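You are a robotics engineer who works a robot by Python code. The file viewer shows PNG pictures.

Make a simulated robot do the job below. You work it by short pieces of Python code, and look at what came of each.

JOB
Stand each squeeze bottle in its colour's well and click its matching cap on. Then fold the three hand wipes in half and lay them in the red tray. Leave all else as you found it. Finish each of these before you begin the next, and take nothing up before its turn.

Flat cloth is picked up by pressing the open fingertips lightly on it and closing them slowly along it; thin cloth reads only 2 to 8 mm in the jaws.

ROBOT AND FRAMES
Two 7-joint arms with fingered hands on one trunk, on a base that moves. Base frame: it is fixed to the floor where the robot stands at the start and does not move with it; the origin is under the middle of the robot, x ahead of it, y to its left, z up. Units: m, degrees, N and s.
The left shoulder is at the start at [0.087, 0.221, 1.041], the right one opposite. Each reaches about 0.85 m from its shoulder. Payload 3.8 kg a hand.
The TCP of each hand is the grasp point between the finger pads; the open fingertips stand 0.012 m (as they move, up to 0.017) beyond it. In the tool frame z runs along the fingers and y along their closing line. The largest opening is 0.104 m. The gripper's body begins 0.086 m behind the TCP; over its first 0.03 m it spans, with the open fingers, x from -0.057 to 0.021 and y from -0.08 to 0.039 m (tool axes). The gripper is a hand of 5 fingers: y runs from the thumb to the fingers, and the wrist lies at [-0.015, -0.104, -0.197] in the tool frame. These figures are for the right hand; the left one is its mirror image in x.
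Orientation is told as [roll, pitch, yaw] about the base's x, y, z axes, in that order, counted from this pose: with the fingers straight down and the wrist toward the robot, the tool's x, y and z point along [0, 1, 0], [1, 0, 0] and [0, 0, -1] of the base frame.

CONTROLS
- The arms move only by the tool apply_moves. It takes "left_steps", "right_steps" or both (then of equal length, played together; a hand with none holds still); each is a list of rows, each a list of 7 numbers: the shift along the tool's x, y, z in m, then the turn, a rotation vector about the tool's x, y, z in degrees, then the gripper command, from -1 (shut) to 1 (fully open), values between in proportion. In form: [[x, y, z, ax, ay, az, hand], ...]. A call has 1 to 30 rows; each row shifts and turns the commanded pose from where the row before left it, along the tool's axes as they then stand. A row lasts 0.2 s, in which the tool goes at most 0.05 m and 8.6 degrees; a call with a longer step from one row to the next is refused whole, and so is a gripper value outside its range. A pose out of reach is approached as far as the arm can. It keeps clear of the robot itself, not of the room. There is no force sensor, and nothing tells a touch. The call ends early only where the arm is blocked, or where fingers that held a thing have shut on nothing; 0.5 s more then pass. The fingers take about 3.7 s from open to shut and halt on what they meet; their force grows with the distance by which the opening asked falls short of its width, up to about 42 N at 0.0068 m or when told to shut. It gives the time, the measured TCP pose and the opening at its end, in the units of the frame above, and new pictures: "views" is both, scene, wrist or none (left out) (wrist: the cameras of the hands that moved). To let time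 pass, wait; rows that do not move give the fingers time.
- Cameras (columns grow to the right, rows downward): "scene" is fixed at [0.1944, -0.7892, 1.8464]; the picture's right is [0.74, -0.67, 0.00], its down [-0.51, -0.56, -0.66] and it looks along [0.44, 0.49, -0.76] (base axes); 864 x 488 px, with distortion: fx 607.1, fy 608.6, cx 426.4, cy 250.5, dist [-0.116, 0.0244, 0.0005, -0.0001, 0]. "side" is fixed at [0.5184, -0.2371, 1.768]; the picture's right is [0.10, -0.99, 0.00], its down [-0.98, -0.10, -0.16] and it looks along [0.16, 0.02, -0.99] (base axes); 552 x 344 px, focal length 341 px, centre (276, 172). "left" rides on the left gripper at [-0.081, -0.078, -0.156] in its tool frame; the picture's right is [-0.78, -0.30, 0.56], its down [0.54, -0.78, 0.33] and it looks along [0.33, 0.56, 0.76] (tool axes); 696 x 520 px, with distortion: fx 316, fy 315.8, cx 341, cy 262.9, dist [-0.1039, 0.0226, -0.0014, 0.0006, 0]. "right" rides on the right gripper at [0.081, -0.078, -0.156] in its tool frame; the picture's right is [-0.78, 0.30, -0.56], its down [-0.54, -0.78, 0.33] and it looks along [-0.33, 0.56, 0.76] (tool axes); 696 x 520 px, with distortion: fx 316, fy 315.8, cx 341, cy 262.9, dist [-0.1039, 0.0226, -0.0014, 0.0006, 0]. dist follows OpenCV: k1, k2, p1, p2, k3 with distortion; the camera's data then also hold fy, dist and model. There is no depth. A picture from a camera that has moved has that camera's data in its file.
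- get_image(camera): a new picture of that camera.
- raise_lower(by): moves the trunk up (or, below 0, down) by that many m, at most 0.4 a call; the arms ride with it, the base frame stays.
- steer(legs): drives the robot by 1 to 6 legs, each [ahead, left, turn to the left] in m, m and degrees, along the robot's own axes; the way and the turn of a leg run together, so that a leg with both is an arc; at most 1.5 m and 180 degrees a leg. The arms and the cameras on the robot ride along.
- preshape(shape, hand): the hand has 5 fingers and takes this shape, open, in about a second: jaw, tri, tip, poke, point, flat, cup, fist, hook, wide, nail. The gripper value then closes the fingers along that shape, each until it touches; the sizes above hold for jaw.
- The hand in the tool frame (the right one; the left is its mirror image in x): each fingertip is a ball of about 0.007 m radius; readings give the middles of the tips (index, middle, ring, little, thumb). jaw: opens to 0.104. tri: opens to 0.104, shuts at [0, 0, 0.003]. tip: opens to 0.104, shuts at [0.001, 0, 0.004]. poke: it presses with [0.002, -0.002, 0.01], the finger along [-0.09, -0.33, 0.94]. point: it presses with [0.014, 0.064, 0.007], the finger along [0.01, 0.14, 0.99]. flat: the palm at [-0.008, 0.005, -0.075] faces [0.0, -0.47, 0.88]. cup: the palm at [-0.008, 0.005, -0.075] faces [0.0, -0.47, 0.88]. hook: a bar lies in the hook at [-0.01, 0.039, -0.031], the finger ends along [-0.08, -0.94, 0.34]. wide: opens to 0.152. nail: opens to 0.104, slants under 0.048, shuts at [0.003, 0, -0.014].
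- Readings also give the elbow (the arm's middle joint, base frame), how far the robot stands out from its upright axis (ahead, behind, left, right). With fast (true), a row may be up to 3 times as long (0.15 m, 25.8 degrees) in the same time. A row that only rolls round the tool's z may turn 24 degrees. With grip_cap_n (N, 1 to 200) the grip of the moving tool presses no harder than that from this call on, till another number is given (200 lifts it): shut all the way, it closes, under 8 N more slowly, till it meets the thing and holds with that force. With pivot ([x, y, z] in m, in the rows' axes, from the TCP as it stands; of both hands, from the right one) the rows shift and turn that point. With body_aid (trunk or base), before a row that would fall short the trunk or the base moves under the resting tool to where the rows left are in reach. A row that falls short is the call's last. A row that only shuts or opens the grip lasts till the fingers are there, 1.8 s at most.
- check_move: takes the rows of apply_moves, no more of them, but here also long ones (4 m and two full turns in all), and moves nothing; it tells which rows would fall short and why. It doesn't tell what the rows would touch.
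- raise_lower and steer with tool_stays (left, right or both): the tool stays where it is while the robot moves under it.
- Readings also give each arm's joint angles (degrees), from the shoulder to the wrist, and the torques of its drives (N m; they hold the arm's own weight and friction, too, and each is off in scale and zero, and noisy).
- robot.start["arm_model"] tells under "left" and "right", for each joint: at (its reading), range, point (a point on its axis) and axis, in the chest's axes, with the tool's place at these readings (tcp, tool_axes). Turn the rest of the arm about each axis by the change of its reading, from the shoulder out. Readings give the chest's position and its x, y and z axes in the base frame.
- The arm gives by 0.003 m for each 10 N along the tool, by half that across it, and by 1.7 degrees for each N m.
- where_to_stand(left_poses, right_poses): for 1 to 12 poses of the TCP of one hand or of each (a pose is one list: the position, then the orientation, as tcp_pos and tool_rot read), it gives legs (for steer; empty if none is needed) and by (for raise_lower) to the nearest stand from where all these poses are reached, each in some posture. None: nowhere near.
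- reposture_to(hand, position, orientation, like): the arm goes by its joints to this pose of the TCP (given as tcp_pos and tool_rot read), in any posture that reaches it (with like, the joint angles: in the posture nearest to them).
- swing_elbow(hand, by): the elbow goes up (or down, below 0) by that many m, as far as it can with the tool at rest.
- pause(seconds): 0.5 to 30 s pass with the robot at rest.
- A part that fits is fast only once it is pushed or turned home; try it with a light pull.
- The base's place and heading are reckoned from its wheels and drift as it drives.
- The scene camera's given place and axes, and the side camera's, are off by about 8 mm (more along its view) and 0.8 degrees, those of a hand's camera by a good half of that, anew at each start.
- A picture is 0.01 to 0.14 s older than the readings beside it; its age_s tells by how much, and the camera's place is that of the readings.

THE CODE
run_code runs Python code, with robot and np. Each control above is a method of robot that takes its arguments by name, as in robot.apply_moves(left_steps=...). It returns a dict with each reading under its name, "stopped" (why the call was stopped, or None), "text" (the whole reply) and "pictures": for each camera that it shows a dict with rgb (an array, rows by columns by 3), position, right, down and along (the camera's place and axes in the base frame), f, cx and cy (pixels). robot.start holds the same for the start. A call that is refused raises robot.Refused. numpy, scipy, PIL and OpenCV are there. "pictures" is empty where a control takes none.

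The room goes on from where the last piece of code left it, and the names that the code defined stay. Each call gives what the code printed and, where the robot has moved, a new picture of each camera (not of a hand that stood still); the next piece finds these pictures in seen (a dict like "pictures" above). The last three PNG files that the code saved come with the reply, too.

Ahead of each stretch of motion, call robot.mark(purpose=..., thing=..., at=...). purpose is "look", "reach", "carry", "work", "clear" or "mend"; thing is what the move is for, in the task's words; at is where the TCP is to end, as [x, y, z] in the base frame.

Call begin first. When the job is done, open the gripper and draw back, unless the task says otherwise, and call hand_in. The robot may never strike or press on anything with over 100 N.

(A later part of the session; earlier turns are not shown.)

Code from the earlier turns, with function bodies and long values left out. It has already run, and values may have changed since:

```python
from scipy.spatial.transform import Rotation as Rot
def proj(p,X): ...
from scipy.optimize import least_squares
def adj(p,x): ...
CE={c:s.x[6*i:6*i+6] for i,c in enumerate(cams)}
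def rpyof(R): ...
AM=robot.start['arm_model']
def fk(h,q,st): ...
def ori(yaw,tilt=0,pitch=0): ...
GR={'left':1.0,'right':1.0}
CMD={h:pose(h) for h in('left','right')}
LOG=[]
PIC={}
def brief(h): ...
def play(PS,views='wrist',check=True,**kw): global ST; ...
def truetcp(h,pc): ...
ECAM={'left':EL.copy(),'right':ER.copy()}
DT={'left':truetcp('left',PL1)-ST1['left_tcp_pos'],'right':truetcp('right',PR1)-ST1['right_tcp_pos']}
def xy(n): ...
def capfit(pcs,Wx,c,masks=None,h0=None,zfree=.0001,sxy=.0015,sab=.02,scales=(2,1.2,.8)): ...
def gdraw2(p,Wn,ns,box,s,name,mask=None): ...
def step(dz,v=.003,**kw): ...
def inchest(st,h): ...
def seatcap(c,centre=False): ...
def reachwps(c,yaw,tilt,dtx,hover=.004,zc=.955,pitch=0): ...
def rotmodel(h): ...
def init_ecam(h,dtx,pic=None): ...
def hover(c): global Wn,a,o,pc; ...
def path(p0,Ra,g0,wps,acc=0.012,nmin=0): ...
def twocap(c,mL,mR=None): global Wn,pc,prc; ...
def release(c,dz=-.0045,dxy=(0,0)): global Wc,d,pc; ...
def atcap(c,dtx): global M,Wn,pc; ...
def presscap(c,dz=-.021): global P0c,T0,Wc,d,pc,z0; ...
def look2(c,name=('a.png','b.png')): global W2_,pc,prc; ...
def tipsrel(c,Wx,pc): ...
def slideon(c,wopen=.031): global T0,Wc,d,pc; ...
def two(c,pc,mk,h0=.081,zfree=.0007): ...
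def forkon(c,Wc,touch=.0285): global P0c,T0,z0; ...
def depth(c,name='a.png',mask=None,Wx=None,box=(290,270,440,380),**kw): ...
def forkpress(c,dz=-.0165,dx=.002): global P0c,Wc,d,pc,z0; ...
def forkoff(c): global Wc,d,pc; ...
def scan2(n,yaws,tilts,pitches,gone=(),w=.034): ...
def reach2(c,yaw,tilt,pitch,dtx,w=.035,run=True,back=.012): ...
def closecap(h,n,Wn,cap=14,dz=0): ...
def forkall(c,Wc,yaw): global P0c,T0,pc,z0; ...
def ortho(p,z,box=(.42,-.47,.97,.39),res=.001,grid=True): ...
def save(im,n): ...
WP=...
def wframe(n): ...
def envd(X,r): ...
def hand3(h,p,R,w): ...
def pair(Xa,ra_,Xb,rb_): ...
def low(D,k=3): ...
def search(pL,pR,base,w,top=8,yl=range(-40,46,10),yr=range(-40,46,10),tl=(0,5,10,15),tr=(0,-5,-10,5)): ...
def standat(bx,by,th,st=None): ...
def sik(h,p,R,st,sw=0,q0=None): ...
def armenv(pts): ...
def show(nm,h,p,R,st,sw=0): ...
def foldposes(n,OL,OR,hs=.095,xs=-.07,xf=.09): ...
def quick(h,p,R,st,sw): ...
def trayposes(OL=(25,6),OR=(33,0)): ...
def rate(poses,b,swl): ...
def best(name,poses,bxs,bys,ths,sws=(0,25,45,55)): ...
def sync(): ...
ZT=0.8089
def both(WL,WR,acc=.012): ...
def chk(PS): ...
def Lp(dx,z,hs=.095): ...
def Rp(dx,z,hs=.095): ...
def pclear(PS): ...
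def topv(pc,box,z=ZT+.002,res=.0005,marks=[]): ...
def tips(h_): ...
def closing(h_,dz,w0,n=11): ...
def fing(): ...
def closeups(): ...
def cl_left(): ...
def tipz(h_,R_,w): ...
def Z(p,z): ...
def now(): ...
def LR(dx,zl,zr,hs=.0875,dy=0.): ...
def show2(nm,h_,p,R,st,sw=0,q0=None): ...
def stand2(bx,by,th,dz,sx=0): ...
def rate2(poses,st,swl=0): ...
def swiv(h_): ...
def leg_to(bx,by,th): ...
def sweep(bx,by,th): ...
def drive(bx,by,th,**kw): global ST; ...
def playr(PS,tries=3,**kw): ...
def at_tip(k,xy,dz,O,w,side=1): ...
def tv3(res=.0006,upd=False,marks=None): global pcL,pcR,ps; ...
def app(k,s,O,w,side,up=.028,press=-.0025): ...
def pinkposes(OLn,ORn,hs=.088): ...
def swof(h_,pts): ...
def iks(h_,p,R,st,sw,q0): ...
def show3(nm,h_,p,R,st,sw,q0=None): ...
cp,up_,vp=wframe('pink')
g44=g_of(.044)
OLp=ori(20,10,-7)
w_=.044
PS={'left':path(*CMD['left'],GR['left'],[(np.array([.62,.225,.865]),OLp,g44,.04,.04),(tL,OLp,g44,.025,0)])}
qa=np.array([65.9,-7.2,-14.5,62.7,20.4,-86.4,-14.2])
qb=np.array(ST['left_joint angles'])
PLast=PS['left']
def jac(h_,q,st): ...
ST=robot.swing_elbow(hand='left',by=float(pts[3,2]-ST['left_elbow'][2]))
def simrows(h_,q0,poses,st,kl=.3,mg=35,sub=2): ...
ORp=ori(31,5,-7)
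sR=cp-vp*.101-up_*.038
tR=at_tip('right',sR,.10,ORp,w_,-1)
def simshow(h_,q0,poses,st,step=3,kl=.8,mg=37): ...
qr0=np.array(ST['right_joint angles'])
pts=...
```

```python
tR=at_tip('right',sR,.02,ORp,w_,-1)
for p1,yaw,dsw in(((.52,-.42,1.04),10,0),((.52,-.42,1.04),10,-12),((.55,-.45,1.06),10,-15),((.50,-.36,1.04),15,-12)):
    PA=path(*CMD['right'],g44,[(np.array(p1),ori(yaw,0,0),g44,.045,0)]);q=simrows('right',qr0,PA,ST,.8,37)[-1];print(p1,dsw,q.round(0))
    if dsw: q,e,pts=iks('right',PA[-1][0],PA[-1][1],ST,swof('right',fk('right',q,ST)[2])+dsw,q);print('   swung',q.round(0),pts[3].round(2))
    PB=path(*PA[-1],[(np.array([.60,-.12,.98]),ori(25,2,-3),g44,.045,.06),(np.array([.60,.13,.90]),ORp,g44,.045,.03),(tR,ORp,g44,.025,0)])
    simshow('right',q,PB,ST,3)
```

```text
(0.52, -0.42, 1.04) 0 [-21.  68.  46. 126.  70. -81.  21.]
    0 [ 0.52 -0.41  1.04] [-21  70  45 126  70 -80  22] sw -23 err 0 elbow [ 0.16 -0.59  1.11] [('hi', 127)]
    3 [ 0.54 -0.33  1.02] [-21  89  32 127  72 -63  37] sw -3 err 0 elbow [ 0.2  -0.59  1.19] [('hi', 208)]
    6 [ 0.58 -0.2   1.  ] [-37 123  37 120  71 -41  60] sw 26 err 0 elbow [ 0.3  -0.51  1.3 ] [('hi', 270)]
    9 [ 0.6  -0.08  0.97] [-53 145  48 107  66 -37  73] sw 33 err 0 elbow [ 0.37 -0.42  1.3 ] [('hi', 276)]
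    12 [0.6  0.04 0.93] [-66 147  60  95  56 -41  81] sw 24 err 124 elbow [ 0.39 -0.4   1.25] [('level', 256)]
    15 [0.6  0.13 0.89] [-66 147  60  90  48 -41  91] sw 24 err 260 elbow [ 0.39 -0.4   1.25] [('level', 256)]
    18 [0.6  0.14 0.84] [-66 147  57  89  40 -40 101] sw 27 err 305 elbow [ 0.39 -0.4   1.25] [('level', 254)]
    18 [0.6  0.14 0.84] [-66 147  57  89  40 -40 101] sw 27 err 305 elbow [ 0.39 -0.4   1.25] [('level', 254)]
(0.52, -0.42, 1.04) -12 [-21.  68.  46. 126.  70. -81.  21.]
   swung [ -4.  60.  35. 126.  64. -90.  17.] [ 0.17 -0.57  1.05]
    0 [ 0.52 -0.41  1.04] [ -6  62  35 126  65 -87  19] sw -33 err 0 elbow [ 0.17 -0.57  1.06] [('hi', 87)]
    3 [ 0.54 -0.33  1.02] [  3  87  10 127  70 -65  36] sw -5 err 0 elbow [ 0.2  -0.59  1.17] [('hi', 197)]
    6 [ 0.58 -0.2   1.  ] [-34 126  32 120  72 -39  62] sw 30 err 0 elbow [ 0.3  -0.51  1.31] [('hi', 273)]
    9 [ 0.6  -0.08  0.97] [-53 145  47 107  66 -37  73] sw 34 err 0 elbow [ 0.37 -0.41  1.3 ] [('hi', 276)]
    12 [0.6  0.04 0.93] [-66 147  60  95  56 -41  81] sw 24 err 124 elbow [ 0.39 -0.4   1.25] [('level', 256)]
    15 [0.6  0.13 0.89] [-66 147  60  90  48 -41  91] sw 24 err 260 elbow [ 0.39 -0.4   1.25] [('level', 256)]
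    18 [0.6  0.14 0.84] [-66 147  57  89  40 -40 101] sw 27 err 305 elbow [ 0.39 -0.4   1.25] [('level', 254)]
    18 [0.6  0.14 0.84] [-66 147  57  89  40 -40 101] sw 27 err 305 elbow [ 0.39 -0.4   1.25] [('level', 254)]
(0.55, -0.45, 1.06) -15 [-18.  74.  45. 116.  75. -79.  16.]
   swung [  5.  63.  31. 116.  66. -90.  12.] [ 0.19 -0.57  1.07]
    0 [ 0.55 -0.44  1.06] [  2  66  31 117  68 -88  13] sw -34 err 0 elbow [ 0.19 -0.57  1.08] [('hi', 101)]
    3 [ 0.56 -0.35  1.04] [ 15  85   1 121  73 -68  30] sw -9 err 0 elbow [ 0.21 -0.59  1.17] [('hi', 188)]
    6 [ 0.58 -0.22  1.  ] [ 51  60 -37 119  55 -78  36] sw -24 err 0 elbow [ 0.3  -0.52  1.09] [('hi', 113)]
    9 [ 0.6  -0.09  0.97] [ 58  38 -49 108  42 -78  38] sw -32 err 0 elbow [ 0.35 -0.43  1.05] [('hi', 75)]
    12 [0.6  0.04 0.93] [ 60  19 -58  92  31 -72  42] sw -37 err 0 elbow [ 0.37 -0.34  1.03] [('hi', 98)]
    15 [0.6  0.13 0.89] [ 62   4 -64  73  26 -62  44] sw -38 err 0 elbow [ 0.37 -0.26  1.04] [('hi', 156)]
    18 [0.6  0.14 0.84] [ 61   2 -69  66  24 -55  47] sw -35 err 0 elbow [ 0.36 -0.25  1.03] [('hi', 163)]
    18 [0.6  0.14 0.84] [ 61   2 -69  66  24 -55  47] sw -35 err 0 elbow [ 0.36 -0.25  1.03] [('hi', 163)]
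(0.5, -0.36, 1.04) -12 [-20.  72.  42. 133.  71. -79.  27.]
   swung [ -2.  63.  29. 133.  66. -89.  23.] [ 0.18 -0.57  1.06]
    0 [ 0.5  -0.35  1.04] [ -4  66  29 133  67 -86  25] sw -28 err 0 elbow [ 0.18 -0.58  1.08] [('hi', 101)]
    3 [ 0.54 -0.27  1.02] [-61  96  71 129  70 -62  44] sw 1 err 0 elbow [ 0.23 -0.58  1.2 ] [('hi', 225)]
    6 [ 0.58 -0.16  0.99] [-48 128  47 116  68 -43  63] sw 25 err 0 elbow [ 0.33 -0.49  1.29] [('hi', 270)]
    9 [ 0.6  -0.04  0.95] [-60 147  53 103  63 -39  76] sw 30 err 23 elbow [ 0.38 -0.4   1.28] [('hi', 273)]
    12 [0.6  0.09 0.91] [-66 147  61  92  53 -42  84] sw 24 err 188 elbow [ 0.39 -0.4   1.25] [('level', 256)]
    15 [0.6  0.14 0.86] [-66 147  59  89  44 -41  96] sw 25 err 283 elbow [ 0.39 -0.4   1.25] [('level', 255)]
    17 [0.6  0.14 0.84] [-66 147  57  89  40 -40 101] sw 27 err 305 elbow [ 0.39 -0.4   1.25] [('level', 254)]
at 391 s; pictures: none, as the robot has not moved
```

```python
for p1,O1,dsw in(((.57,-.44,1.07),ori(10,0,25),0),((.57,-.44,1.07),ori(10,0,25),-14),((.55,-.38,1.06),ori(15,0,25),-16),((.54,-.36,1.06),ori(15,0,25),-22)):
    PA=path(*CMD['right'],g44,[(np.array(p1),O1,g44,.045,0)]);q=simrows('right',qr0,PA,ST,.8,37)[-1];print(p1,dsw,q.round(0),fk('right',q,ST)[2][3].round(2))
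    if dsw: q,e,pts=iks('right',PA[-1][0],PA[-1][1],ST,swof('right',fk('right',q,ST)[2])+dsw,q);print('   swung',q.round(0),pts[3].round(2))
    PB=path(*PA[-1],[(np.array([.63,-.15,1.0]),ori(22,2,12),g44,.045,.06),(np.array([.60,.13,.90]),ORp,g44,.045,.03),(tR,ORp,g44,.025,0)])
    simshow('right',q,PB,ST,3)
```

```text
(0.57, -0.44, 1.07) 0 [-27. 109.  38.  91. 103. -81.  14.] [ 0.25 -0.56  1.27]
    0 [ 0.57 -0.43  1.07] [-28 109  38  92 103 -80  14] sw 10 err 0 elbow [ 0.25 -0.56  1.27] [('hi', 264)]
    3 [ 0.59 -0.34  1.05] [-35 118  40  97 105 -68  22] sw 19 err 0 elbow [ 0.28 -0.53  1.29] [('hi', 269)]
    6 [ 0.62 -0.21  1.02] [-45 135  45  95 105 -54  32] sw 30 err 0 elbow [ 0.34 -0.46  1.31] [('hi', 274)]
    9 [ 0.62 -0.09  0.98] [-55 147  50  92  96 -43  47] sw 33 err 19 elbow [ 0.38 -0.4   1.3 ] [('hi', 276)]
    12 [0.61 0.04 0.93] [-66 147  60  90  69 -42  71] sw 24 err 127 elbow [ 0.39 -0.4   1.25] [('level', 256)]
    15 [0.6  0.13 0.89] [-66 147  60  90  48 -41  91] sw 24 err 258 elbow [ 0.39 -0.4   1.25] [('level', 256)]
    18 [0.6  0.14 0.84] [-66 147  57  89  40 -40 101] sw 27 err 305 elbow [ 0.39 -0.4   1.25] [('level', 254)]
    18 [0.6  0.14 0.84] [-66 147  57  89  40 -40 101] sw 27 err 305 elbow [ 0.39 -0.4   1.25] [('level', 254)]
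(0.57, -0.44, 1.07) -14 [-27. 109.  38.  91. 103. -81.  14.] [ 0.25 -0.56  1.27]
   swung [-61. 103.  80.  91.  92. -91.  15.] [ 0.26 -0.57  1.22]
    0 [ 0.57 -0.43  1.07] [-50 104  67  92  95 -88  15] sw 0 err 0 elbow [ 0.26 -0.56  1.23] [('hi', 255)]
    3 [ 0.59 -0.34  1.05] [-41 116  49  97 102 -72  23] sw 14 err 0 elbow [ 0.29 -0.54  1.27] [('hi', 266)]
    6 [ 0.62 -0.21  1.02] [-46 134  47  95 104 -55  33] sw 28 err 0 elbow [ 0.34 -0.47  1.31] [('hi', 274)]
    9 [ 0.62 -0.09  0.98] [-55 147  50  92  96 -43  47] sw 33 err 18 elbow [ 0.38 -0.4   1.3 ] [('hi', 276)]
    12 [0.61 0.04 0.93] [-66 147  60  90  69 -42  71] sw 24 err 127 elbow [ 0.39 -0.4   1.25] [('level', 256)]
    15 [0.6  0.13 0.89] [-66 147  60  90  48 -41  91] sw 24 err 258 elbow [ 0.39 -0.4   1.25] [('level', 256)]
    18 [0.6  0.14 0.84] [-66 147  57  89  40 -40 101] sw 27 err 305 elbow [ 0.39 -0.4   1.25] [('level', 254)]
    18 [0.6  0.14 0.84] [-66 147  57  89  40 -40 101] sw 27 err 305 elbow [ 0.39 -0.4   1.25] [('level', 254)]
(0.55, -0.38, 1.06) -16 [-29. 110.  40. 101. 103. -79.  19.] [ 0.26 -0.56  1.27]
   swung [-66. 104.  85. 101.  92. -90.  21.] [ 0.27 -0.56  1.22]
    0 [ 0.55 -0.37  1.06] [-53 106  69 101  95 -86  21] sw 1 err 0 elbow [ 0.27 -0.56  1.23] [('hi', 255)]
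    3 [ 0.58 -0.29  1.04] [-43 120  50 100 102 -68  28] sw 17 err 0 elbow [ 0.3  -0.52  1.28] [('hi', 268)]
    6 [ 0.62 -0.17  1.  ] [-50 140  49  94 102 -51  37] sw 30 err 0 elbow [ 0.36 -0.44  1.31] [('hi', 275)]
    9 [ 0.62 -0.04  0.96] [-60 147  54  92  87 -41  56] sw 30 err 49 elbow [ 0.38 -0.4   1.28] [('hi', 273)]
    12 [0.61 0.08 0.92] [-66 147  61  90  60 -41  79] sw 24 err 186 elbow [ 0.39 -0.4   1.25] [('level', 256)]
    15 [0.6  0.14 0.86] [-66 147  59  89  44 -41  95] sw 25 err 281 elbow [ 0.39 -0.4   1.25] [('level', 255)]
    17 [0.6  0.14 0.84] [-66 147  57  89  40 -40 101] sw 27 err 305 elbow [ 0.39 -0.4   1.25] [('level', 254)]
(0.54, -0.36, 1.06) -22 [-29. 111.  41. 104. 103. -79.  23.] [ 0.26 -0.56  1.27]
   swung [-66. 105.  85. 104.  92. -90.  25.] [ 0.27 -0.56  1.22]
    0 [ 0.54 -0.35  1.06] [-53 106  70 104  95 -86  25] sw 2 err 0 elbow [ 0.27 -0.56  1.23] [('hi', 257)]
    3 [ 0.58 -0.27  1.04] [-43 121  51 102 101 -67  30] sw 18 err 0 elbow [ 0.3  -0.52  1.29] [('hi', 268)]
    6 [ 0.62 -0.16  1.  ] [-51 141  49  94 102 -50  38] sw 31 err 0 elbow [ 0.36 -0.43  1.3 ] [('hi', 275)]
    9 [ 0.62 -0.04  0.96] [-60 147  54  92  85 -41  57] sw 29 err 53 elbow [ 0.39 -0.4   1.28] [('hi', 273)]
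    12 [0.6  0.09 0.92] [-66 147  61  90  59 -41  80] sw 24 err 190 elbow [ 0.39 -0.4   1.25] [('level', 256)]
    15 [0.6  0.14 0.86] [-66 147  59  89  44 -41  95] sw 25 err 282 elbow [ 0.39 -0.4   1.25] [('level', 255)]
    17 [0.6  0.14 0.84] [-66 147  57  89  40 -40 101] sw 27 err 305 elbow [ 0.39 -0.4   1.25] [('level', 254)]
at 391 s; pictures: none, as the robot has not moved
```

```python
for p1,O1,dsw in(((.62,-.42,1.10),ori(10,0,-25),0),((.62,-.42,1.10),ori(10,0,-25),-12),((.60,-.33,1.09),ori(18,0,-25),0),((.60,-.33,1.09),ori(18,0,-25),-18),((.58,-.30,1.07),ori(18,0,-22),-15)):
    PA=path(*CMD['right'],g44,[(np.array(p1),O1,g44,.045,0)]);q=simrows('right',qr0,PA,ST,.8,37)[-1];print(p1,dsw,q.round(0),fk('right',q,ST)[2][3].round(2))
    if dsw: q,e,pts=iks('right',PA[-1][0],PA[-1][1],ST,swof('right',fk('right',q,ST)[2])+dsw,q);print('   swung',q.round(0),pts[3].round(2))
    PB=path(*PA[-1],[(np.array([.66,-.13,1.0]),ori(22,2,-18),g44,.045,.06),(np.array([.61,.13,.90]),ORp,g44,.045,.03),(tR,ORp,g44,.025,0)])
    simshow('right',q,PB,ST,3)
```

```text
(0.62, -0.42, 1.1) 0 [-20.  73.  43. 119.  62. -53.  23.] [ 0.17 -0.59  1.12]
    0 [ 0.62 -0.41  1.1 ] [-20  74  42 120  62 -52  25] sw -19 err 0 elbow [ 0.17 -0.59  1.12] [('hi', 146)]
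    3 [ 0.63 -0.33  1.07] [-22  93  30 121  54 -42  48] sw 2 err 0 elbow [ 0.21 -0.59  1.2 ] [('hi', 227)]
    6 [ 0.65 -0.2   1.02] [-41 123  38 115  42 -34  81] sw 26 err 0 elbow [ 0.31 -0.51  1.29] [('level', 261)]
    9 [ 0.65 -0.08  0.98] [-55 145  46 104  43 -34  92] sw 34 err 0 elbow [ 0.37 -0.41  1.29] [('hi', 275)]
    12 [0.63 0.04 0.93] [-66 147  59  93  49 -40  87] sw 25 err 130 elbow [ 0.39 -0.4   1.25] [('level', 255)]
    15 [0.61 0.13 0.89] [-66 147  60  89  48 -40  90] sw 24 err 262 elbow [ 0.39 -0.4   1.25] [('level', 256)]
    18 [0.6  0.14 0.84] [-66 147  57  89  40 -40 101] sw 27 err 305 elbow [ 0.39 -0.4   1.25] [('level', 254)]
    18 [0.6  0.14 0.84] [-66 147  57  89  40 -40 101] sw 27 err 305 elbow [ 0.39 -0.4   1.25] [('level', 254)]
(0.62, -0.42, 1.1) -12 [-20.  73.  43. 119.  62. -53.  23.] [ 0.17 -0.59  1.12]
   swung [ -2.  65.  31. 119.  58. -61.  18.] [ 0.18 -0.57  1.07]
    0 [ 0.62 -0.41  1.1 ] [ -1  65  29 120  58 -61  19] sw -31 err 0 elbow [ 0.18 -0.57  1.08] [('hi', 98)]
    3 [ 0.63 -0.33  1.07] [ 20  76  -5 121  52 -54  36] sw -16 err 0 elbow [ 0.22 -0.58  1.13] [('hi', 148)]
    6 [ 0.65 -0.2   1.02] [ 43  51 -29 115  37 -66  35] sw -33 err 0 elbow [ 0.3  -0.5   1.05] [('hi', 70)]
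    9 [ 0.65 -0.08  0.98] [ 51  32 -42 104  28 -69  35] sw -41 err 0 elbow [ 0.34 -0.41  1.02] [('hi', 48)]
    12 [0.63 0.04 0.93] [ 55  14 -51  89  22 -69  37] sw -46 err 0 elbow [ 0.36 -0.32  1.01] [('hi', 97)]
    15 [0.61 0.13 0.89] [ 59   2 -58  71  22 -62  39] sw -45 err 0 elbow [ 0.36 -0.25  1.02] [('hi', 159)]
    18 [0.6  0.14 0.84] [ 59   1 -65  66  22 -56  44] sw -41 err 0 elbow [ 0.35 -0.24  1.02] [('hi', 161)]
    18 [0.6  0.14 0.84] [ 59   1 -65  66  22 -56  44] sw -41 err 0 elbow [ 0.35 -0.24  1.02] [('hi', 161)]
(0.6, -0.33, 1.09) 0 [-22.  80.  38. 127.  59. -48.  34.] [ 0.18 -0.59  1.15]
    0 [ 0.6  -0.32  1.09] [-22  82  37 127  58 -47  36] sw -10 err 0 elbow [ 0.19 -0.59  1.16] [('hi', 180)]
    3 [ 0.63 -0.24  1.05] [-33 110  34 122  46 -36  69] sw 17 err 0 elbow [ 0.26 -0.56  1.26] [('level', 254)]
    6 [ 0.65 -0.12  1.  ] [-51 137  44 109  41 -34  90] sw 32 err 0 elbow [ 0.35 -0.45  1.3 ] [('hi', 273)]
    9 [0.63 0.   0.95] [-65 147  55  97  47 -38  88] sw 28 err 66 elbow [ 0.39 -0.4   1.26] [('level', 257)]
    12 [0.61 0.12 0.9 ] [-66 147  61  89  50 -40  88] sw 24 err 235 elbow [ 0.39 -0.4   1.25] [('level', 256)]
    15 [0.6  0.14 0.84] [-66 147  57  89  41 -40  99] sw 26 err 300 elbow [ 0.39 -0.4   1.25] [('level', 254)]
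    16 [0.6  0.14 0.84] [-66 147  57  89  40 -40 101] sw 27 err 305 elbow [ 0.39 -0.4   1.25] [('level', 254)]
(0.6, -0.33, 1.09) -18 [-22.  80.  38. 127.  59. -48.  34.] [ 0.18 -0.59  1.15]
   swung [  5.  65.  19. 127.  56. -61.  23.] [ 0.2  -0.57  1.07]
    0 [ 0.6  -0.32  1.09] [  7  66  16 127  55 -60  25] sw -28 err 0 elbow [ 0.2  -0.57  1.08] [('hi', 99)]
    3 [ 0.63 -0.24  1.05] [ 34  59 -18 122  43 -64  33] sw -30 err 0 elbow [ 0.26 -0.53  1.06] [('hi', 83)]
    6 [ 0.65 -0.12  1.  ] [ 47  37 -36 109  30 -69  33] sw -41 err 0 elbow [ 0.33 -0.44  1.02] [('hi', 43)]
    9 [0.63 0.   0.95] [ 52  20 -46  96  23 -70  35] sw -46 err 0 elbow [ 0.35 -0.35  1.01] [('hi', 70)]
    12 [0.61 0.12 0.9 ] [ 57   3 -54  75  21 -65  37] sw -48 err 0 elbow [ 0.35 -0.26  1.02] [('hi', 149)]
    15 [0.6  0.14 0.84] [ 57   0 -62  67  20 -57  42] sw -43 err 0 elbow [ 0.35 -0.24  1.02] [('hi', 160)]
    16 [0.6  0.14 0.84] [ 58   0 -64  66  21 -56  44] sw -42 err 0 elbow [ 0.35 -0.24  1.02] [('hi', 161)]
(0.58, -0.3, 1.07) -15 [-23.  84.  36. 132.  55. -50.  43.] [ 0.19 -0.59  1.16]
   swung [  4.  71.  14. 132.  53. -60.  33.] [ 0.2  -0.58  1.1 ]
    0 [ 0.58 -0.29  1.07] [  7  72  10 131  52 -59  35] sw -20 err 0 elbow [ 0.2  -0.58  1.1 ] [('hi', 125)]
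    3 [ 0.62 -0.22  1.04] [ 37  58 -23 123  40 -66  36] sw -30 err 0 elbow [ 0.27 -0.53  1.06] [('hi', 81)]
    6 [ 0.65 -0.11  0.99] [ 49  36 -39 107  29 -69  35] sw -40 err 0 elbow [ 0.33 -0.43  1.02] [('hi', 46)]
    9 [0.63 0.01 0.95] [ 53  19 -48  94  23 -70  37] sw -45 err 0 elbow [ 0.35 -0.34  1.01] [('hi', 77)]
    12 [0.61 0.12 0.9 ] [ 58   3 -55  74  22 -65  38] sw -47 err 0 elbow [ 0.36 -0.26  1.02] [('hi', 151)]
    15 [0.6  0.14 0.84] [ 58   1 -63  67  21 -57  43] sw -42 err 0 elbow [ 0.35 -0.24  1.02] [('hi', 160)]
    16 [0.6  0.14 0.84] [ 58   1 -65  66  21 -56  44] sw -41 err 0 elbow [ 0.35 -0.24  1.02] [('hi', 161)]
at 391 s; pictures: none, as the robot has not moved
```

```python
robot.mark(purpose='reach',thing='pink hand wipe',at=[float(x) for x in tR])
PS={'right':path(*CMD['right'],GR['right'],[(np.array([.595,-.345,1.09]),ori(18,0,-25),g44,.045,0)])}
print(pclear(PS));play(PS,views=None);print(swiv('right'))
q=np.array(ST['right_joint angles']);s0=swiv('right')[0]
if q[1]<86:
    for d in(-8,-16,-24):
        q2,e,pts=iks('right',CMD['right'][0],CMD['right'][1],ST,s0+d,q);print(d,q2.round(0),pts[3].round(3),low(armenv(pts),1));q=q2
```

```text
rows 9 [('l.sill', 14), ('l.lwall', 24), ('l.tray', 103), ('r.bottles', 122)] pair 285
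0.01447818062428323
right tcp [0.5932, -0.3454, 1.0904] [0.0, -24.9, 18.1] w 0.0425 elbow [0.1699, -0.5931, 1.12] q [-17.3, 74.2, 36.1, 125.8, 62.4, -50.2, 25.0] lag [-1.8 -0.4  0.4] chest [0.0334, -0.0927, 1.1916] t 393.6
(-18.0, [('hi', 142), ('level', 235)])
-8 [ -5.  68.  27. 127.  59. -57.  23.] [ 0.18  -0.579  1.088] [('hi', 110)]
-16 [  3.  61.  23. 127.  57. -63.  19.] [ 0.19  -0.563  1.056] [('hi', 78)]
-24 [  8.  54.  22. 127.  55. -69.  14.] [ 0.2   -0.543  1.027] [('hi', 49)]
at 394 s; pictures: scene, right, side
```

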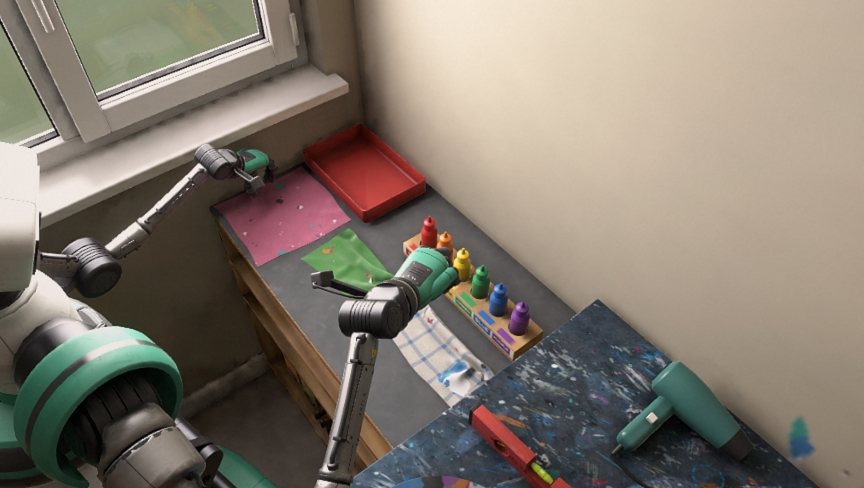

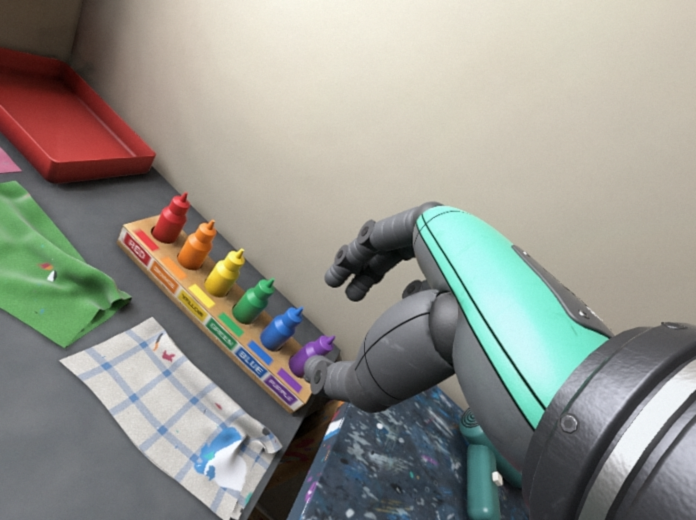

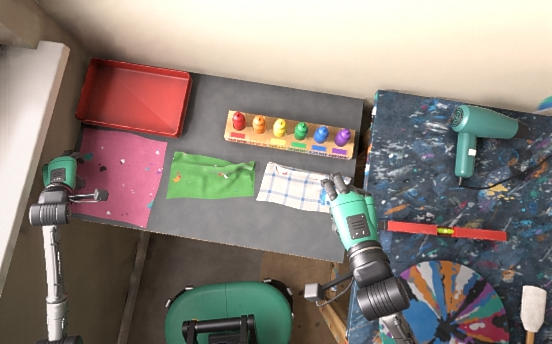

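```python
ST=robot.swing_elbow(hand='right',by=-.055);print(ST['stopped'],swiv('right'));brief('right')
PB=path(*CMD['right'],g44,[(np.array([.66,-.13,1.04]),ori(22,2,-18),g44,.045,.06),(np.array([.61,.125,.91]),ORp,g44,.045,.03),(tR,ORp,g44,.025,0)])
Q=simshow('right',np.array(ST['right_joint angles']),PB,ST,3)
amin=min(min(armenv(fk('right',q_,ST)[2]).values()) for q_ in Q);print(amin)
PS={'right':PB};chk(PS)
if pclear(PS)>.012 and amin>.035: play(PS,views='both');print(swiv('right'),swiv('left'))
```

```text
None (-29.1, [('hi', 97), ('level', 224)])
right tcp [0.5943, -0.3458, 1.0908] [-0.1, -24.9, 18.0] w 0.0425 elbow [0.1818, -0.5751, 1.075] q [-1.6, 65.4, 25.4, 125.6, 59.6, -58.4, 19.5] lag [-0.7 -0.8  0.8] chest [0.0331, -0.0927, 1.1922] t 394.7
    0 [ 0.6  -0.34  1.09] [  0  67  23 127  58 -58  23] sw -27 err 0 elbow [ 0.19 -0.58  1.08] [('hi', 104)]
    3 [ 0.62 -0.25  1.07] [ 37  65 -19 123  48 -62  35] sw -25 err 0 elbow [ 0.26 -0.55  1.09] [('hi', 113)]
    6 [ 0.65 -0.13  1.04] [ 53  40 -37 110  35 -72  35] sw -37 err 0 elbow [ 0.34 -0.45  1.05] [('hi', 68)]
    9 [ 0.64 -0.01  0.98] [ 56  24 -48  98  27 -72  37] sw -42 err 0 elbow [ 0.36 -0.36  1.03] [('hi', 76)]
    12 [0.62 0.1  0.92] [ 59   7 -55  79  24 -67  39] sw -45 err 0 elbow [ 0.36 -0.27  1.03] [('hi', 139)]
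    15 [0.6  0.14 0.86] [ 59   2 -63  69  23 -59  43] sw -41 err 0 elbow [ 0.36 -0.25  1.03] [('hi', 159)]
    17 [0.6  0.14 0.84] [ 59   1 -66  66  22 -55  45] sw -39 err 0 elbow [ 0.35 -0.24  1.02] [('hi', 162)]
0.06486835179576343
18 rows: every row is in reach
right fingertips at the last pose, as now bent (base frame): [[0.618, 0.165, 0.84], [0.627, 0.149, 0.839], [0.601, 0.109, 0.892], [0.606, 0.098, 0.897], [0.572, 0.127, 0.833]]
rows 18 [('l.sill', 14), ('l.lwall', 24), ('r.tray', 103), ('l.tray', 103)] pair 20
right tcp [0.5983, 0.1415, 0.8395] [5.4, -7.2, 30.0] w 0.0425 elbow [0.3439, -0.2442, 1.012] q [55.9, 0.4, -60.4, 66.2, 19.7, -55.8, 41.4] lag [-0.2  0.3  2.7] chest [0.0332, -0.0927, 1.1922] t 398.8
(-45.3, [('hi', 156), ('level', 226)]) (-74.2, [('sill', 54), ('lwall', 109)])
at 399 s; pictures: scene, right, side
```

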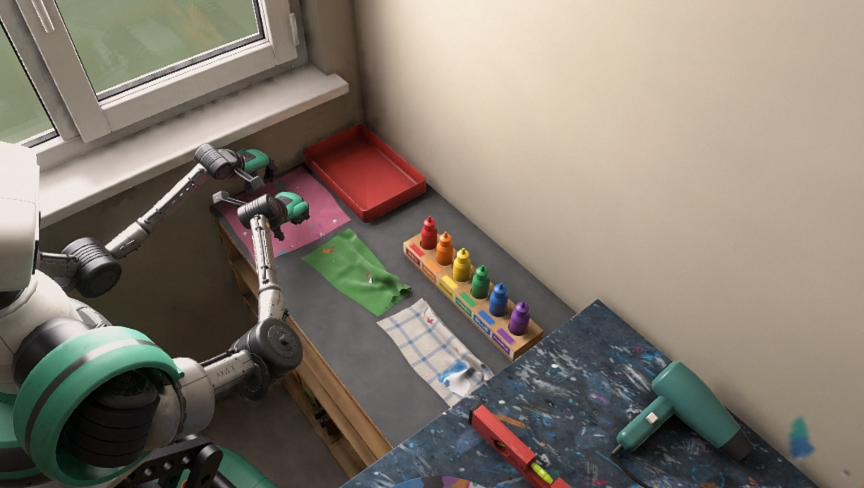

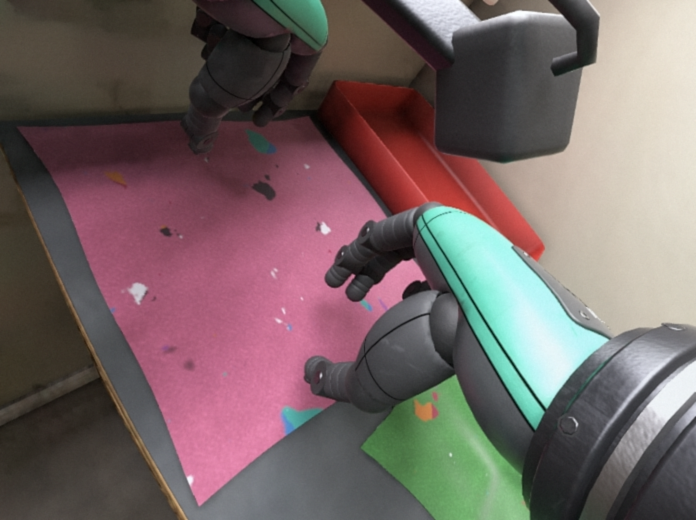

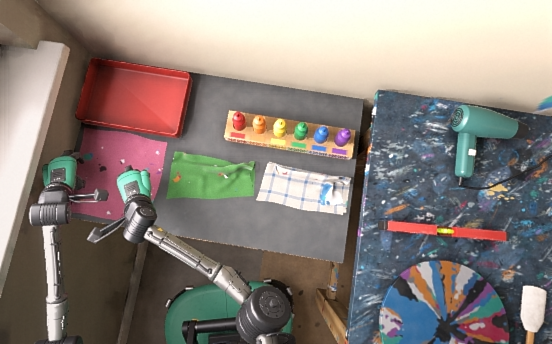

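```python
ref=[l for l in LOG if l['h']=='right' and abs(l['st']['clock']-319.1)<.2][-1]['pc'];refL=[l for l in LOG if l['h']=='left' and abs(l['st']['clock']-319.1)<.2][-1]['pc']
for k in('left','right'): PIC[k]=robot.get_image(camera=k)['pictures'][k]
sv=dict(DT)
init_ecam('left',np.array([-.008,-.004,.008]));init_ecam('right',np.array([-.005,-.002,.003]))
pcL=adj(PIC['left'],ECAM['left']);pcR=adj(PIC['right'],ECAM['right'])
box=(.46,.06,.78,.39)
def br(im,g=1.6): return np.clip(im.astype(float)*g,0,255).astype(np.uint8)
save(np.vstack([np.hstack([br(topv(q_,box,res=.0005,marks=[WP['pink']])) for q_ in pr_]) for pr_ in((refL,ref),(pcL,pcR))]),'t1.png')
```

```text
at 399 s; pictures: t1.png
```

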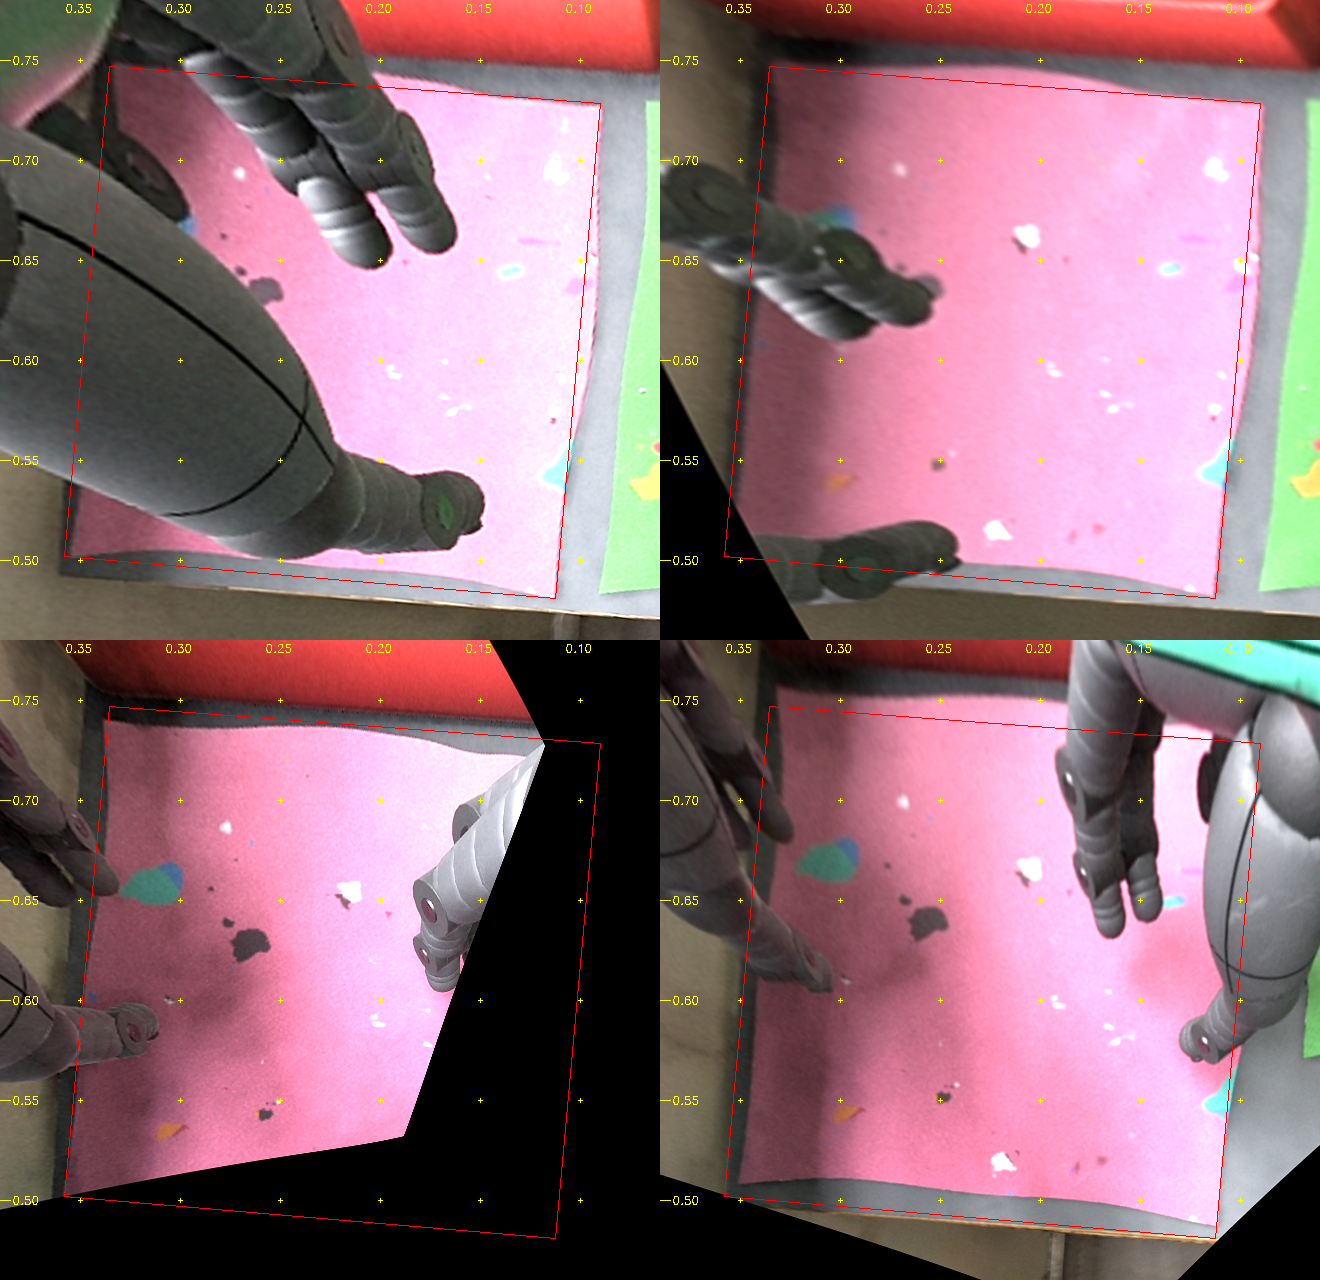

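```python
def o2w(cr,bx=(.46,.06,.78,.39),res=.0005): return np.array([bx[2]-cr[1]*res,bx[3]-cr[0]*res,ZT+.002])
REF=dict(sw=(239.5,171),wd=(367,236),dd=(278,466),orange=(178,483),wm=(392.5,370.5),wn=(335,532),db=(265,289),cy=(510,269.5),fl=(110,66),nl=(66,555),nr=(555,598))
OB={'left':dict(sw=(226,187),wd=(349,252),dd=(265,474),orange=(169,491),wm=(376,380),db=(250,304),fl=(106,80)),
    'right':dict(sw=(243,161),wd=(370,229),dd=(284,457),orange=(187,473),wm=(397,362),wn=(342,521),db=(268,281),cy=(513,262),fl=(117,47),nr=(556,587))}
def pnp(k,X,uv,e0,sig=(.008,.5),upd=True):
    p=PIC[k]
    def f(e):
        pc=adj(p,e);return np.r_[(np.array([proj(pc,x_) for x_ in X]).reshape(-1,2)-uv).ravel()/1.5,(e[:3]-e0[:3])/sig[0],np.degrees(e[3:]-e0[3:])/sig[1]]
    s=least_squares(f,e0);e=s.x;pc=adj(p,e);tt=truetcp(k,pc)
    print(k,'rms %.1f'%np.sqrt(np.mean((s.fun[:-6]*1.5)**2)),'drot',np.degrees(e[3:]-e0[3:]).round(2),'true',tt.round(4),'d told',((tt-ST[k+'_tcp_pos'])*1000).round(1),'d cmd',((tt-CMD[k][0])*1000).round(1))
    if upd: ECAM[k]=e;DT[k]=tt-ST[k+'_tcp_pos']
    return pc
for k,pc in(('left',pcL),('right',pcR)):
    X=[o2w(REF[n]) for n in OB[k]];uv=np.array([proj(pc,o2w(OB[k][n])) for n in OB[k]]).reshape(-1,2)
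    pc=pnp(k,X,uv,ECAM[k].copy())
    if k=='left': pcL=pc
    else: pcR=pc
mk=[WP['pink']]+list(tips('left'))+list(tips('right'))
save(np.hstack([br(topv(q_,box,res=.0005,marks=mk),1.3) for q_ in(pcL,pcR)]),'t1.png')
for k in('left','right'): print(k,low(envd(*hand3(k,CMD[k][0]+DT[k],CMD[k][1],.044))))
print(pair(*hand3('left',CMD['left'][0]+DT['left'],CMD['left'][1],.044),*hand3('right',CMD['right'][0]+DT['right'],CMD['right'][1],.044)))
```

```text
left rms 1.5 drot [-0.01  0.16 -0.01] true [0.6156 0.2976 0.8489] d told [ -3.5 -13.1  12.8] d cmd [ -2.  -13.8  14.1]
right rms 0.9 drot [-0.13  0.6   0.14] true [0.5878 0.1412 0.8453] d told [-10.5  -0.3   5.8] d cmd [-10.7  -0.    8.5]
left [('sill', 18), ('lwall', 34), ('tray', 99)]
right [('tray', 109), ('sill', 156), ('lwall', 203)]
0.01401567608079007
at 399 s; pictures: t1.png
```

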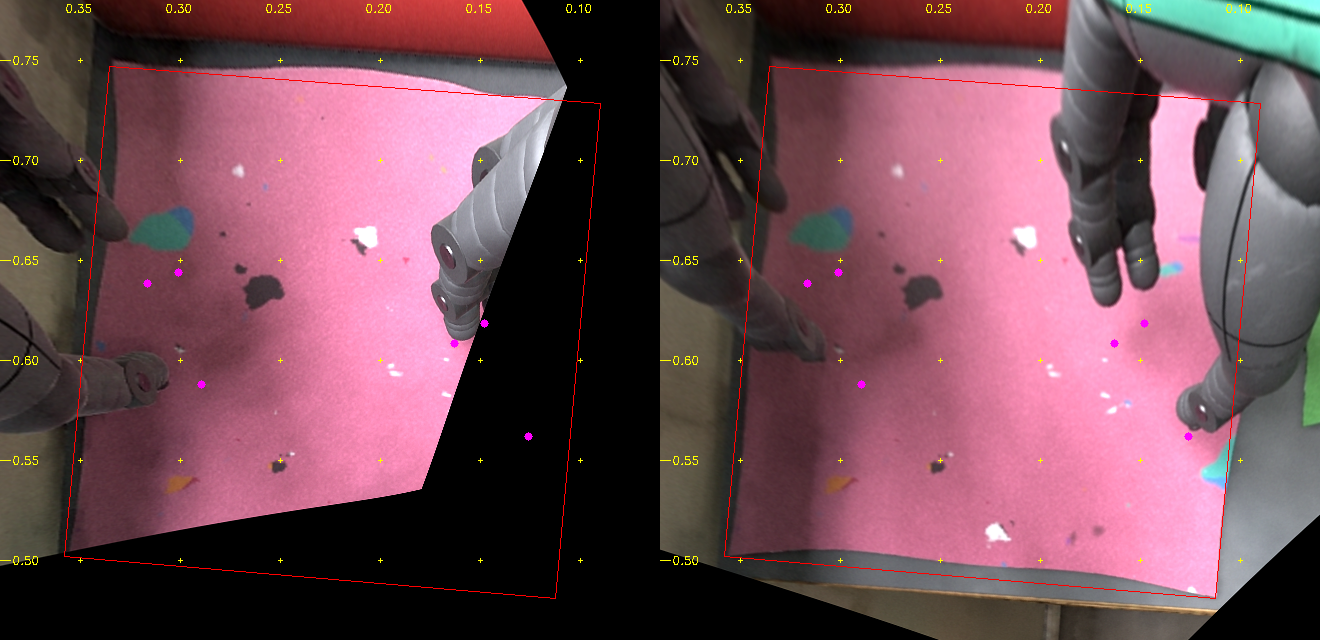

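```python
print('left thumb in right cam',proj(pcR,tips('left')[2]),'right index in left cam',proj(pcL,tips('right')[0]))
c,u,v=wframe('pink');U=np.r_[u,0];V=np.r_[v,0]
ZC={'left':.8045,'right':.8095}
sL,sR=np.array([.5875,.297]),np.array([.570,.122])
TQ={h_:np.array(ST[h_+'_joint torques']) for h_ in('left','right')}
PS=both([(at_tip('left',sL,.008,OLp,w_,-1),None,None,.012,.004),(at_tip('left',sL,-.003,OLp,w_,-1),None,None,.006,0)],
        [(at_tip('right',sR,.008,ORp,w_,-1),None,None,.012,.004),(at_tip('right',sR,-.004,ORp,w_,-1),None,None,.006,0)])
print(simrows('left',np.array(ST['left_joint angles']),PS['left'],ST,.8,37)[-1].round(0))
if pclear(PS)>.010: play(PS);fing();print(swiv('left'));closeups()
```

```text
left thumb in right cam [200.5586 143.9888] right index in left cam [660.929  257.5515]
[ 33.  14.  -9.  76.  -3. -61.  13.]
rows 4 [('l.sill', 21), ('l.lwall', 26), ('l.tray', 95), ('r.tray', 99)] pair 18
left tcp [0.6195, 0.3174, 0.8128] [9.8, -7.3, 18.8] w 0.0433 elbow [0.1848, 0.2108, 0.95] q [34.3, 12.4, -8.4, 75.5, -4.4, -61.5, 13.0] lag [ 1.4 -1.3  4.9] chest [0.0319, -0.0932, 1.1923] t 400.1
right tcp [0.6039, 0.1375, 0.8182] [5.4, -7.3, 30.1] w 0.0429 elbow [0.3409, -0.2421, 1.008] q [55.0, -0.2, -60.5, 62.4, 19.5, -51.9, 40.3] lag [-1.2  1.   6.2] chest [0.0319, -0.0932, 1.1923] t 400.1
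left F -4.2 w 0.0433 [[-0.0078, 0.0286, 0.0042], [0.0087, 0.0287, 0.004], [0.0012, -0.0292, 0.0031]]
right F -3.2 w 0.0429 [[0.0088, 0.0286, 0.0041], [-0.0096, 0.0297, 0.0037], [-0.0001, -0.0289, 0.0031]]
(-74.0, [('sill', 48), ('lwall', 103)])
at 400 s; pictures: scene, right, left, side, c1.png
```

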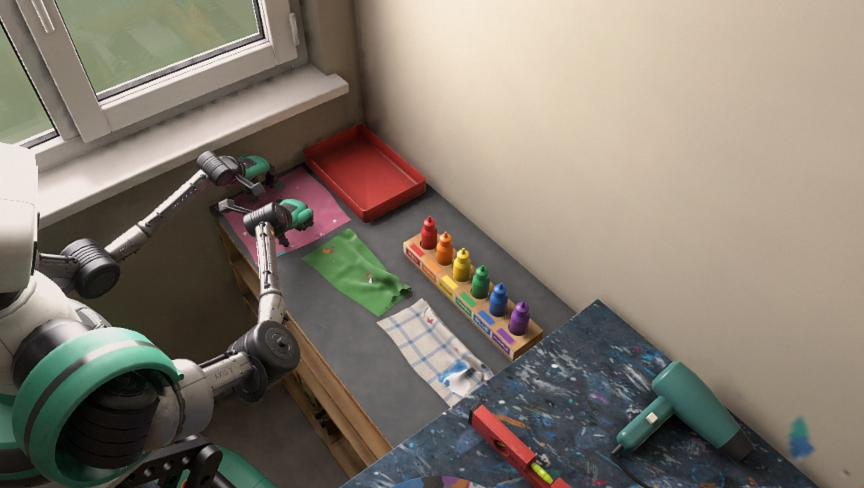

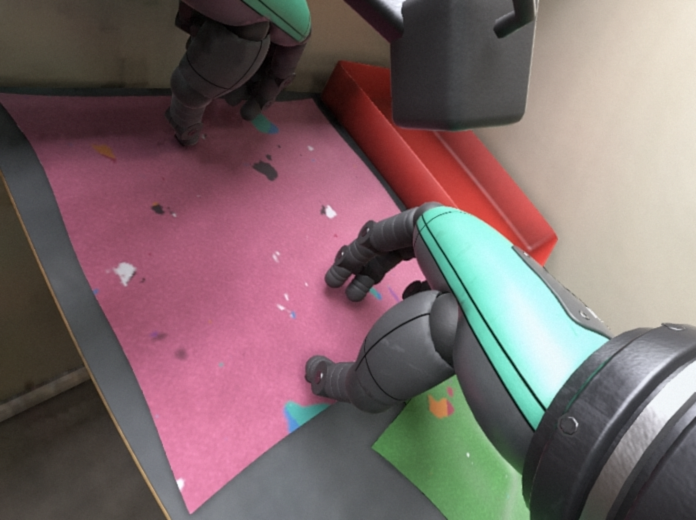

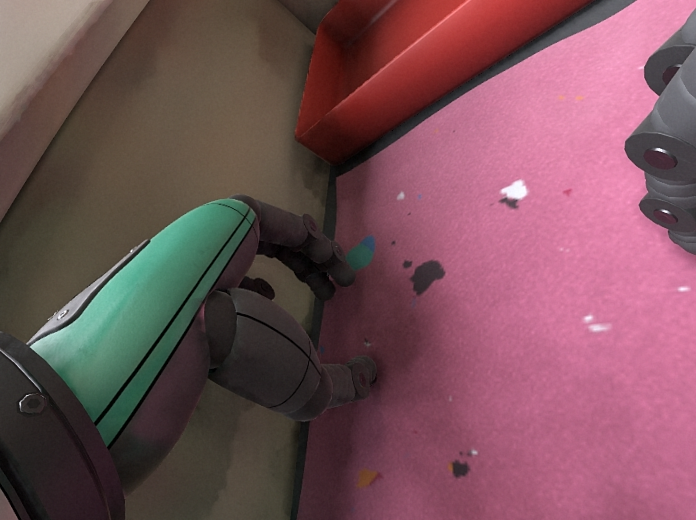

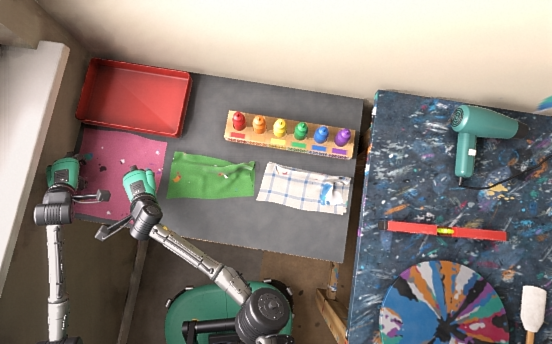

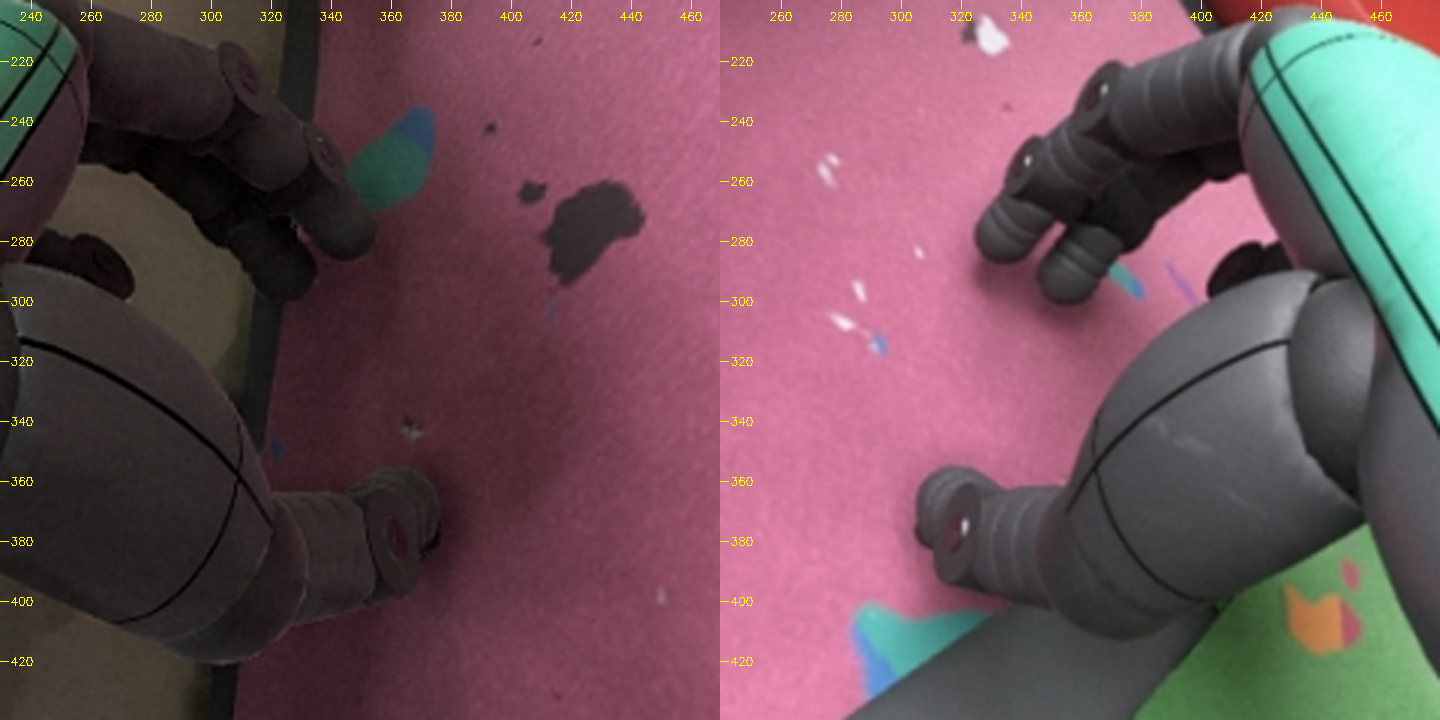

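```python
robot.mark(purpose='work',thing='pink hand wipe',at=[float(x) for x in CMD['left'][0]+U*.025])
PS={k:path(*CMD[k],g44,[(CMD[k][0]+U*.026+[0,0,.0007],None,None,.008,0)],.004,5) for k in('left','right')}
def tv2(marks=[],g=1.4):
    global pcL,pcR
    pcL=adj(PIC['left'],ECAM['left']);pcR=adj(PIC['right'],ECAM['right']);ps=adj(robot.get_image(camera='side')['pictures']['side'],CE['side'])
    save(np.hstack([br(topv(q_,box,res=.0006,marks=marks),g_) for q_,g_ in((pcL,g),(pcR,g*.9),(ps,1.1))]),'t1.png')
if pclear(PS)>.010: playr(PS);fing();print(swiv('left'));closeups();tv2([WP['pink']])
```

```text
rows 5 [('l.sill', 24), ('l.lwall', 27), ('l.tray', 69), ('r.tray', 73)] pair 23
left tcp [0.6432, 0.3169, 0.8134] [10.1, -6.8, 18.7] w 0.044 elbow [0.209, 0.217, 0.9692] q [40.5, 13.1, -12.8, 67.2, -3.0, -59.7, 15.5] lag [-0.8  0.2  4.8] chest [0.0313, -0.0933, 1.192] t 401.6
right tcp [0.6276, 0.1358, 0.8185] [5.5, -7.2, 30.0] w 0.0418 elbow [0.361, -0.238, 1.0381] q [63.0, 0.1, -69.6, 54.7, 29.2, -46.3, 42.5] lag [-3.4  1.4  5.8] chest [0.0313, -0.0933, 1.192] t 401.6
left F -2.7 w 0.044 [[-0.0078, 0.0286, 0.0042], [0.0087, 0.0287, 0.004], [-0.0001, -0.0306, 0.0036]]
right F -2.9 w 0.0418 [[0.0088, 0.0286, 0.0041], [-0.0096, 0.0297, 0.0037], [0.0004, -0.0279, 0.003]]
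(-70.8, [('sill', 47), ('lwall', 102)])
at 402 s; pictures: scene, right, left, side, c1.png, t1.png
```

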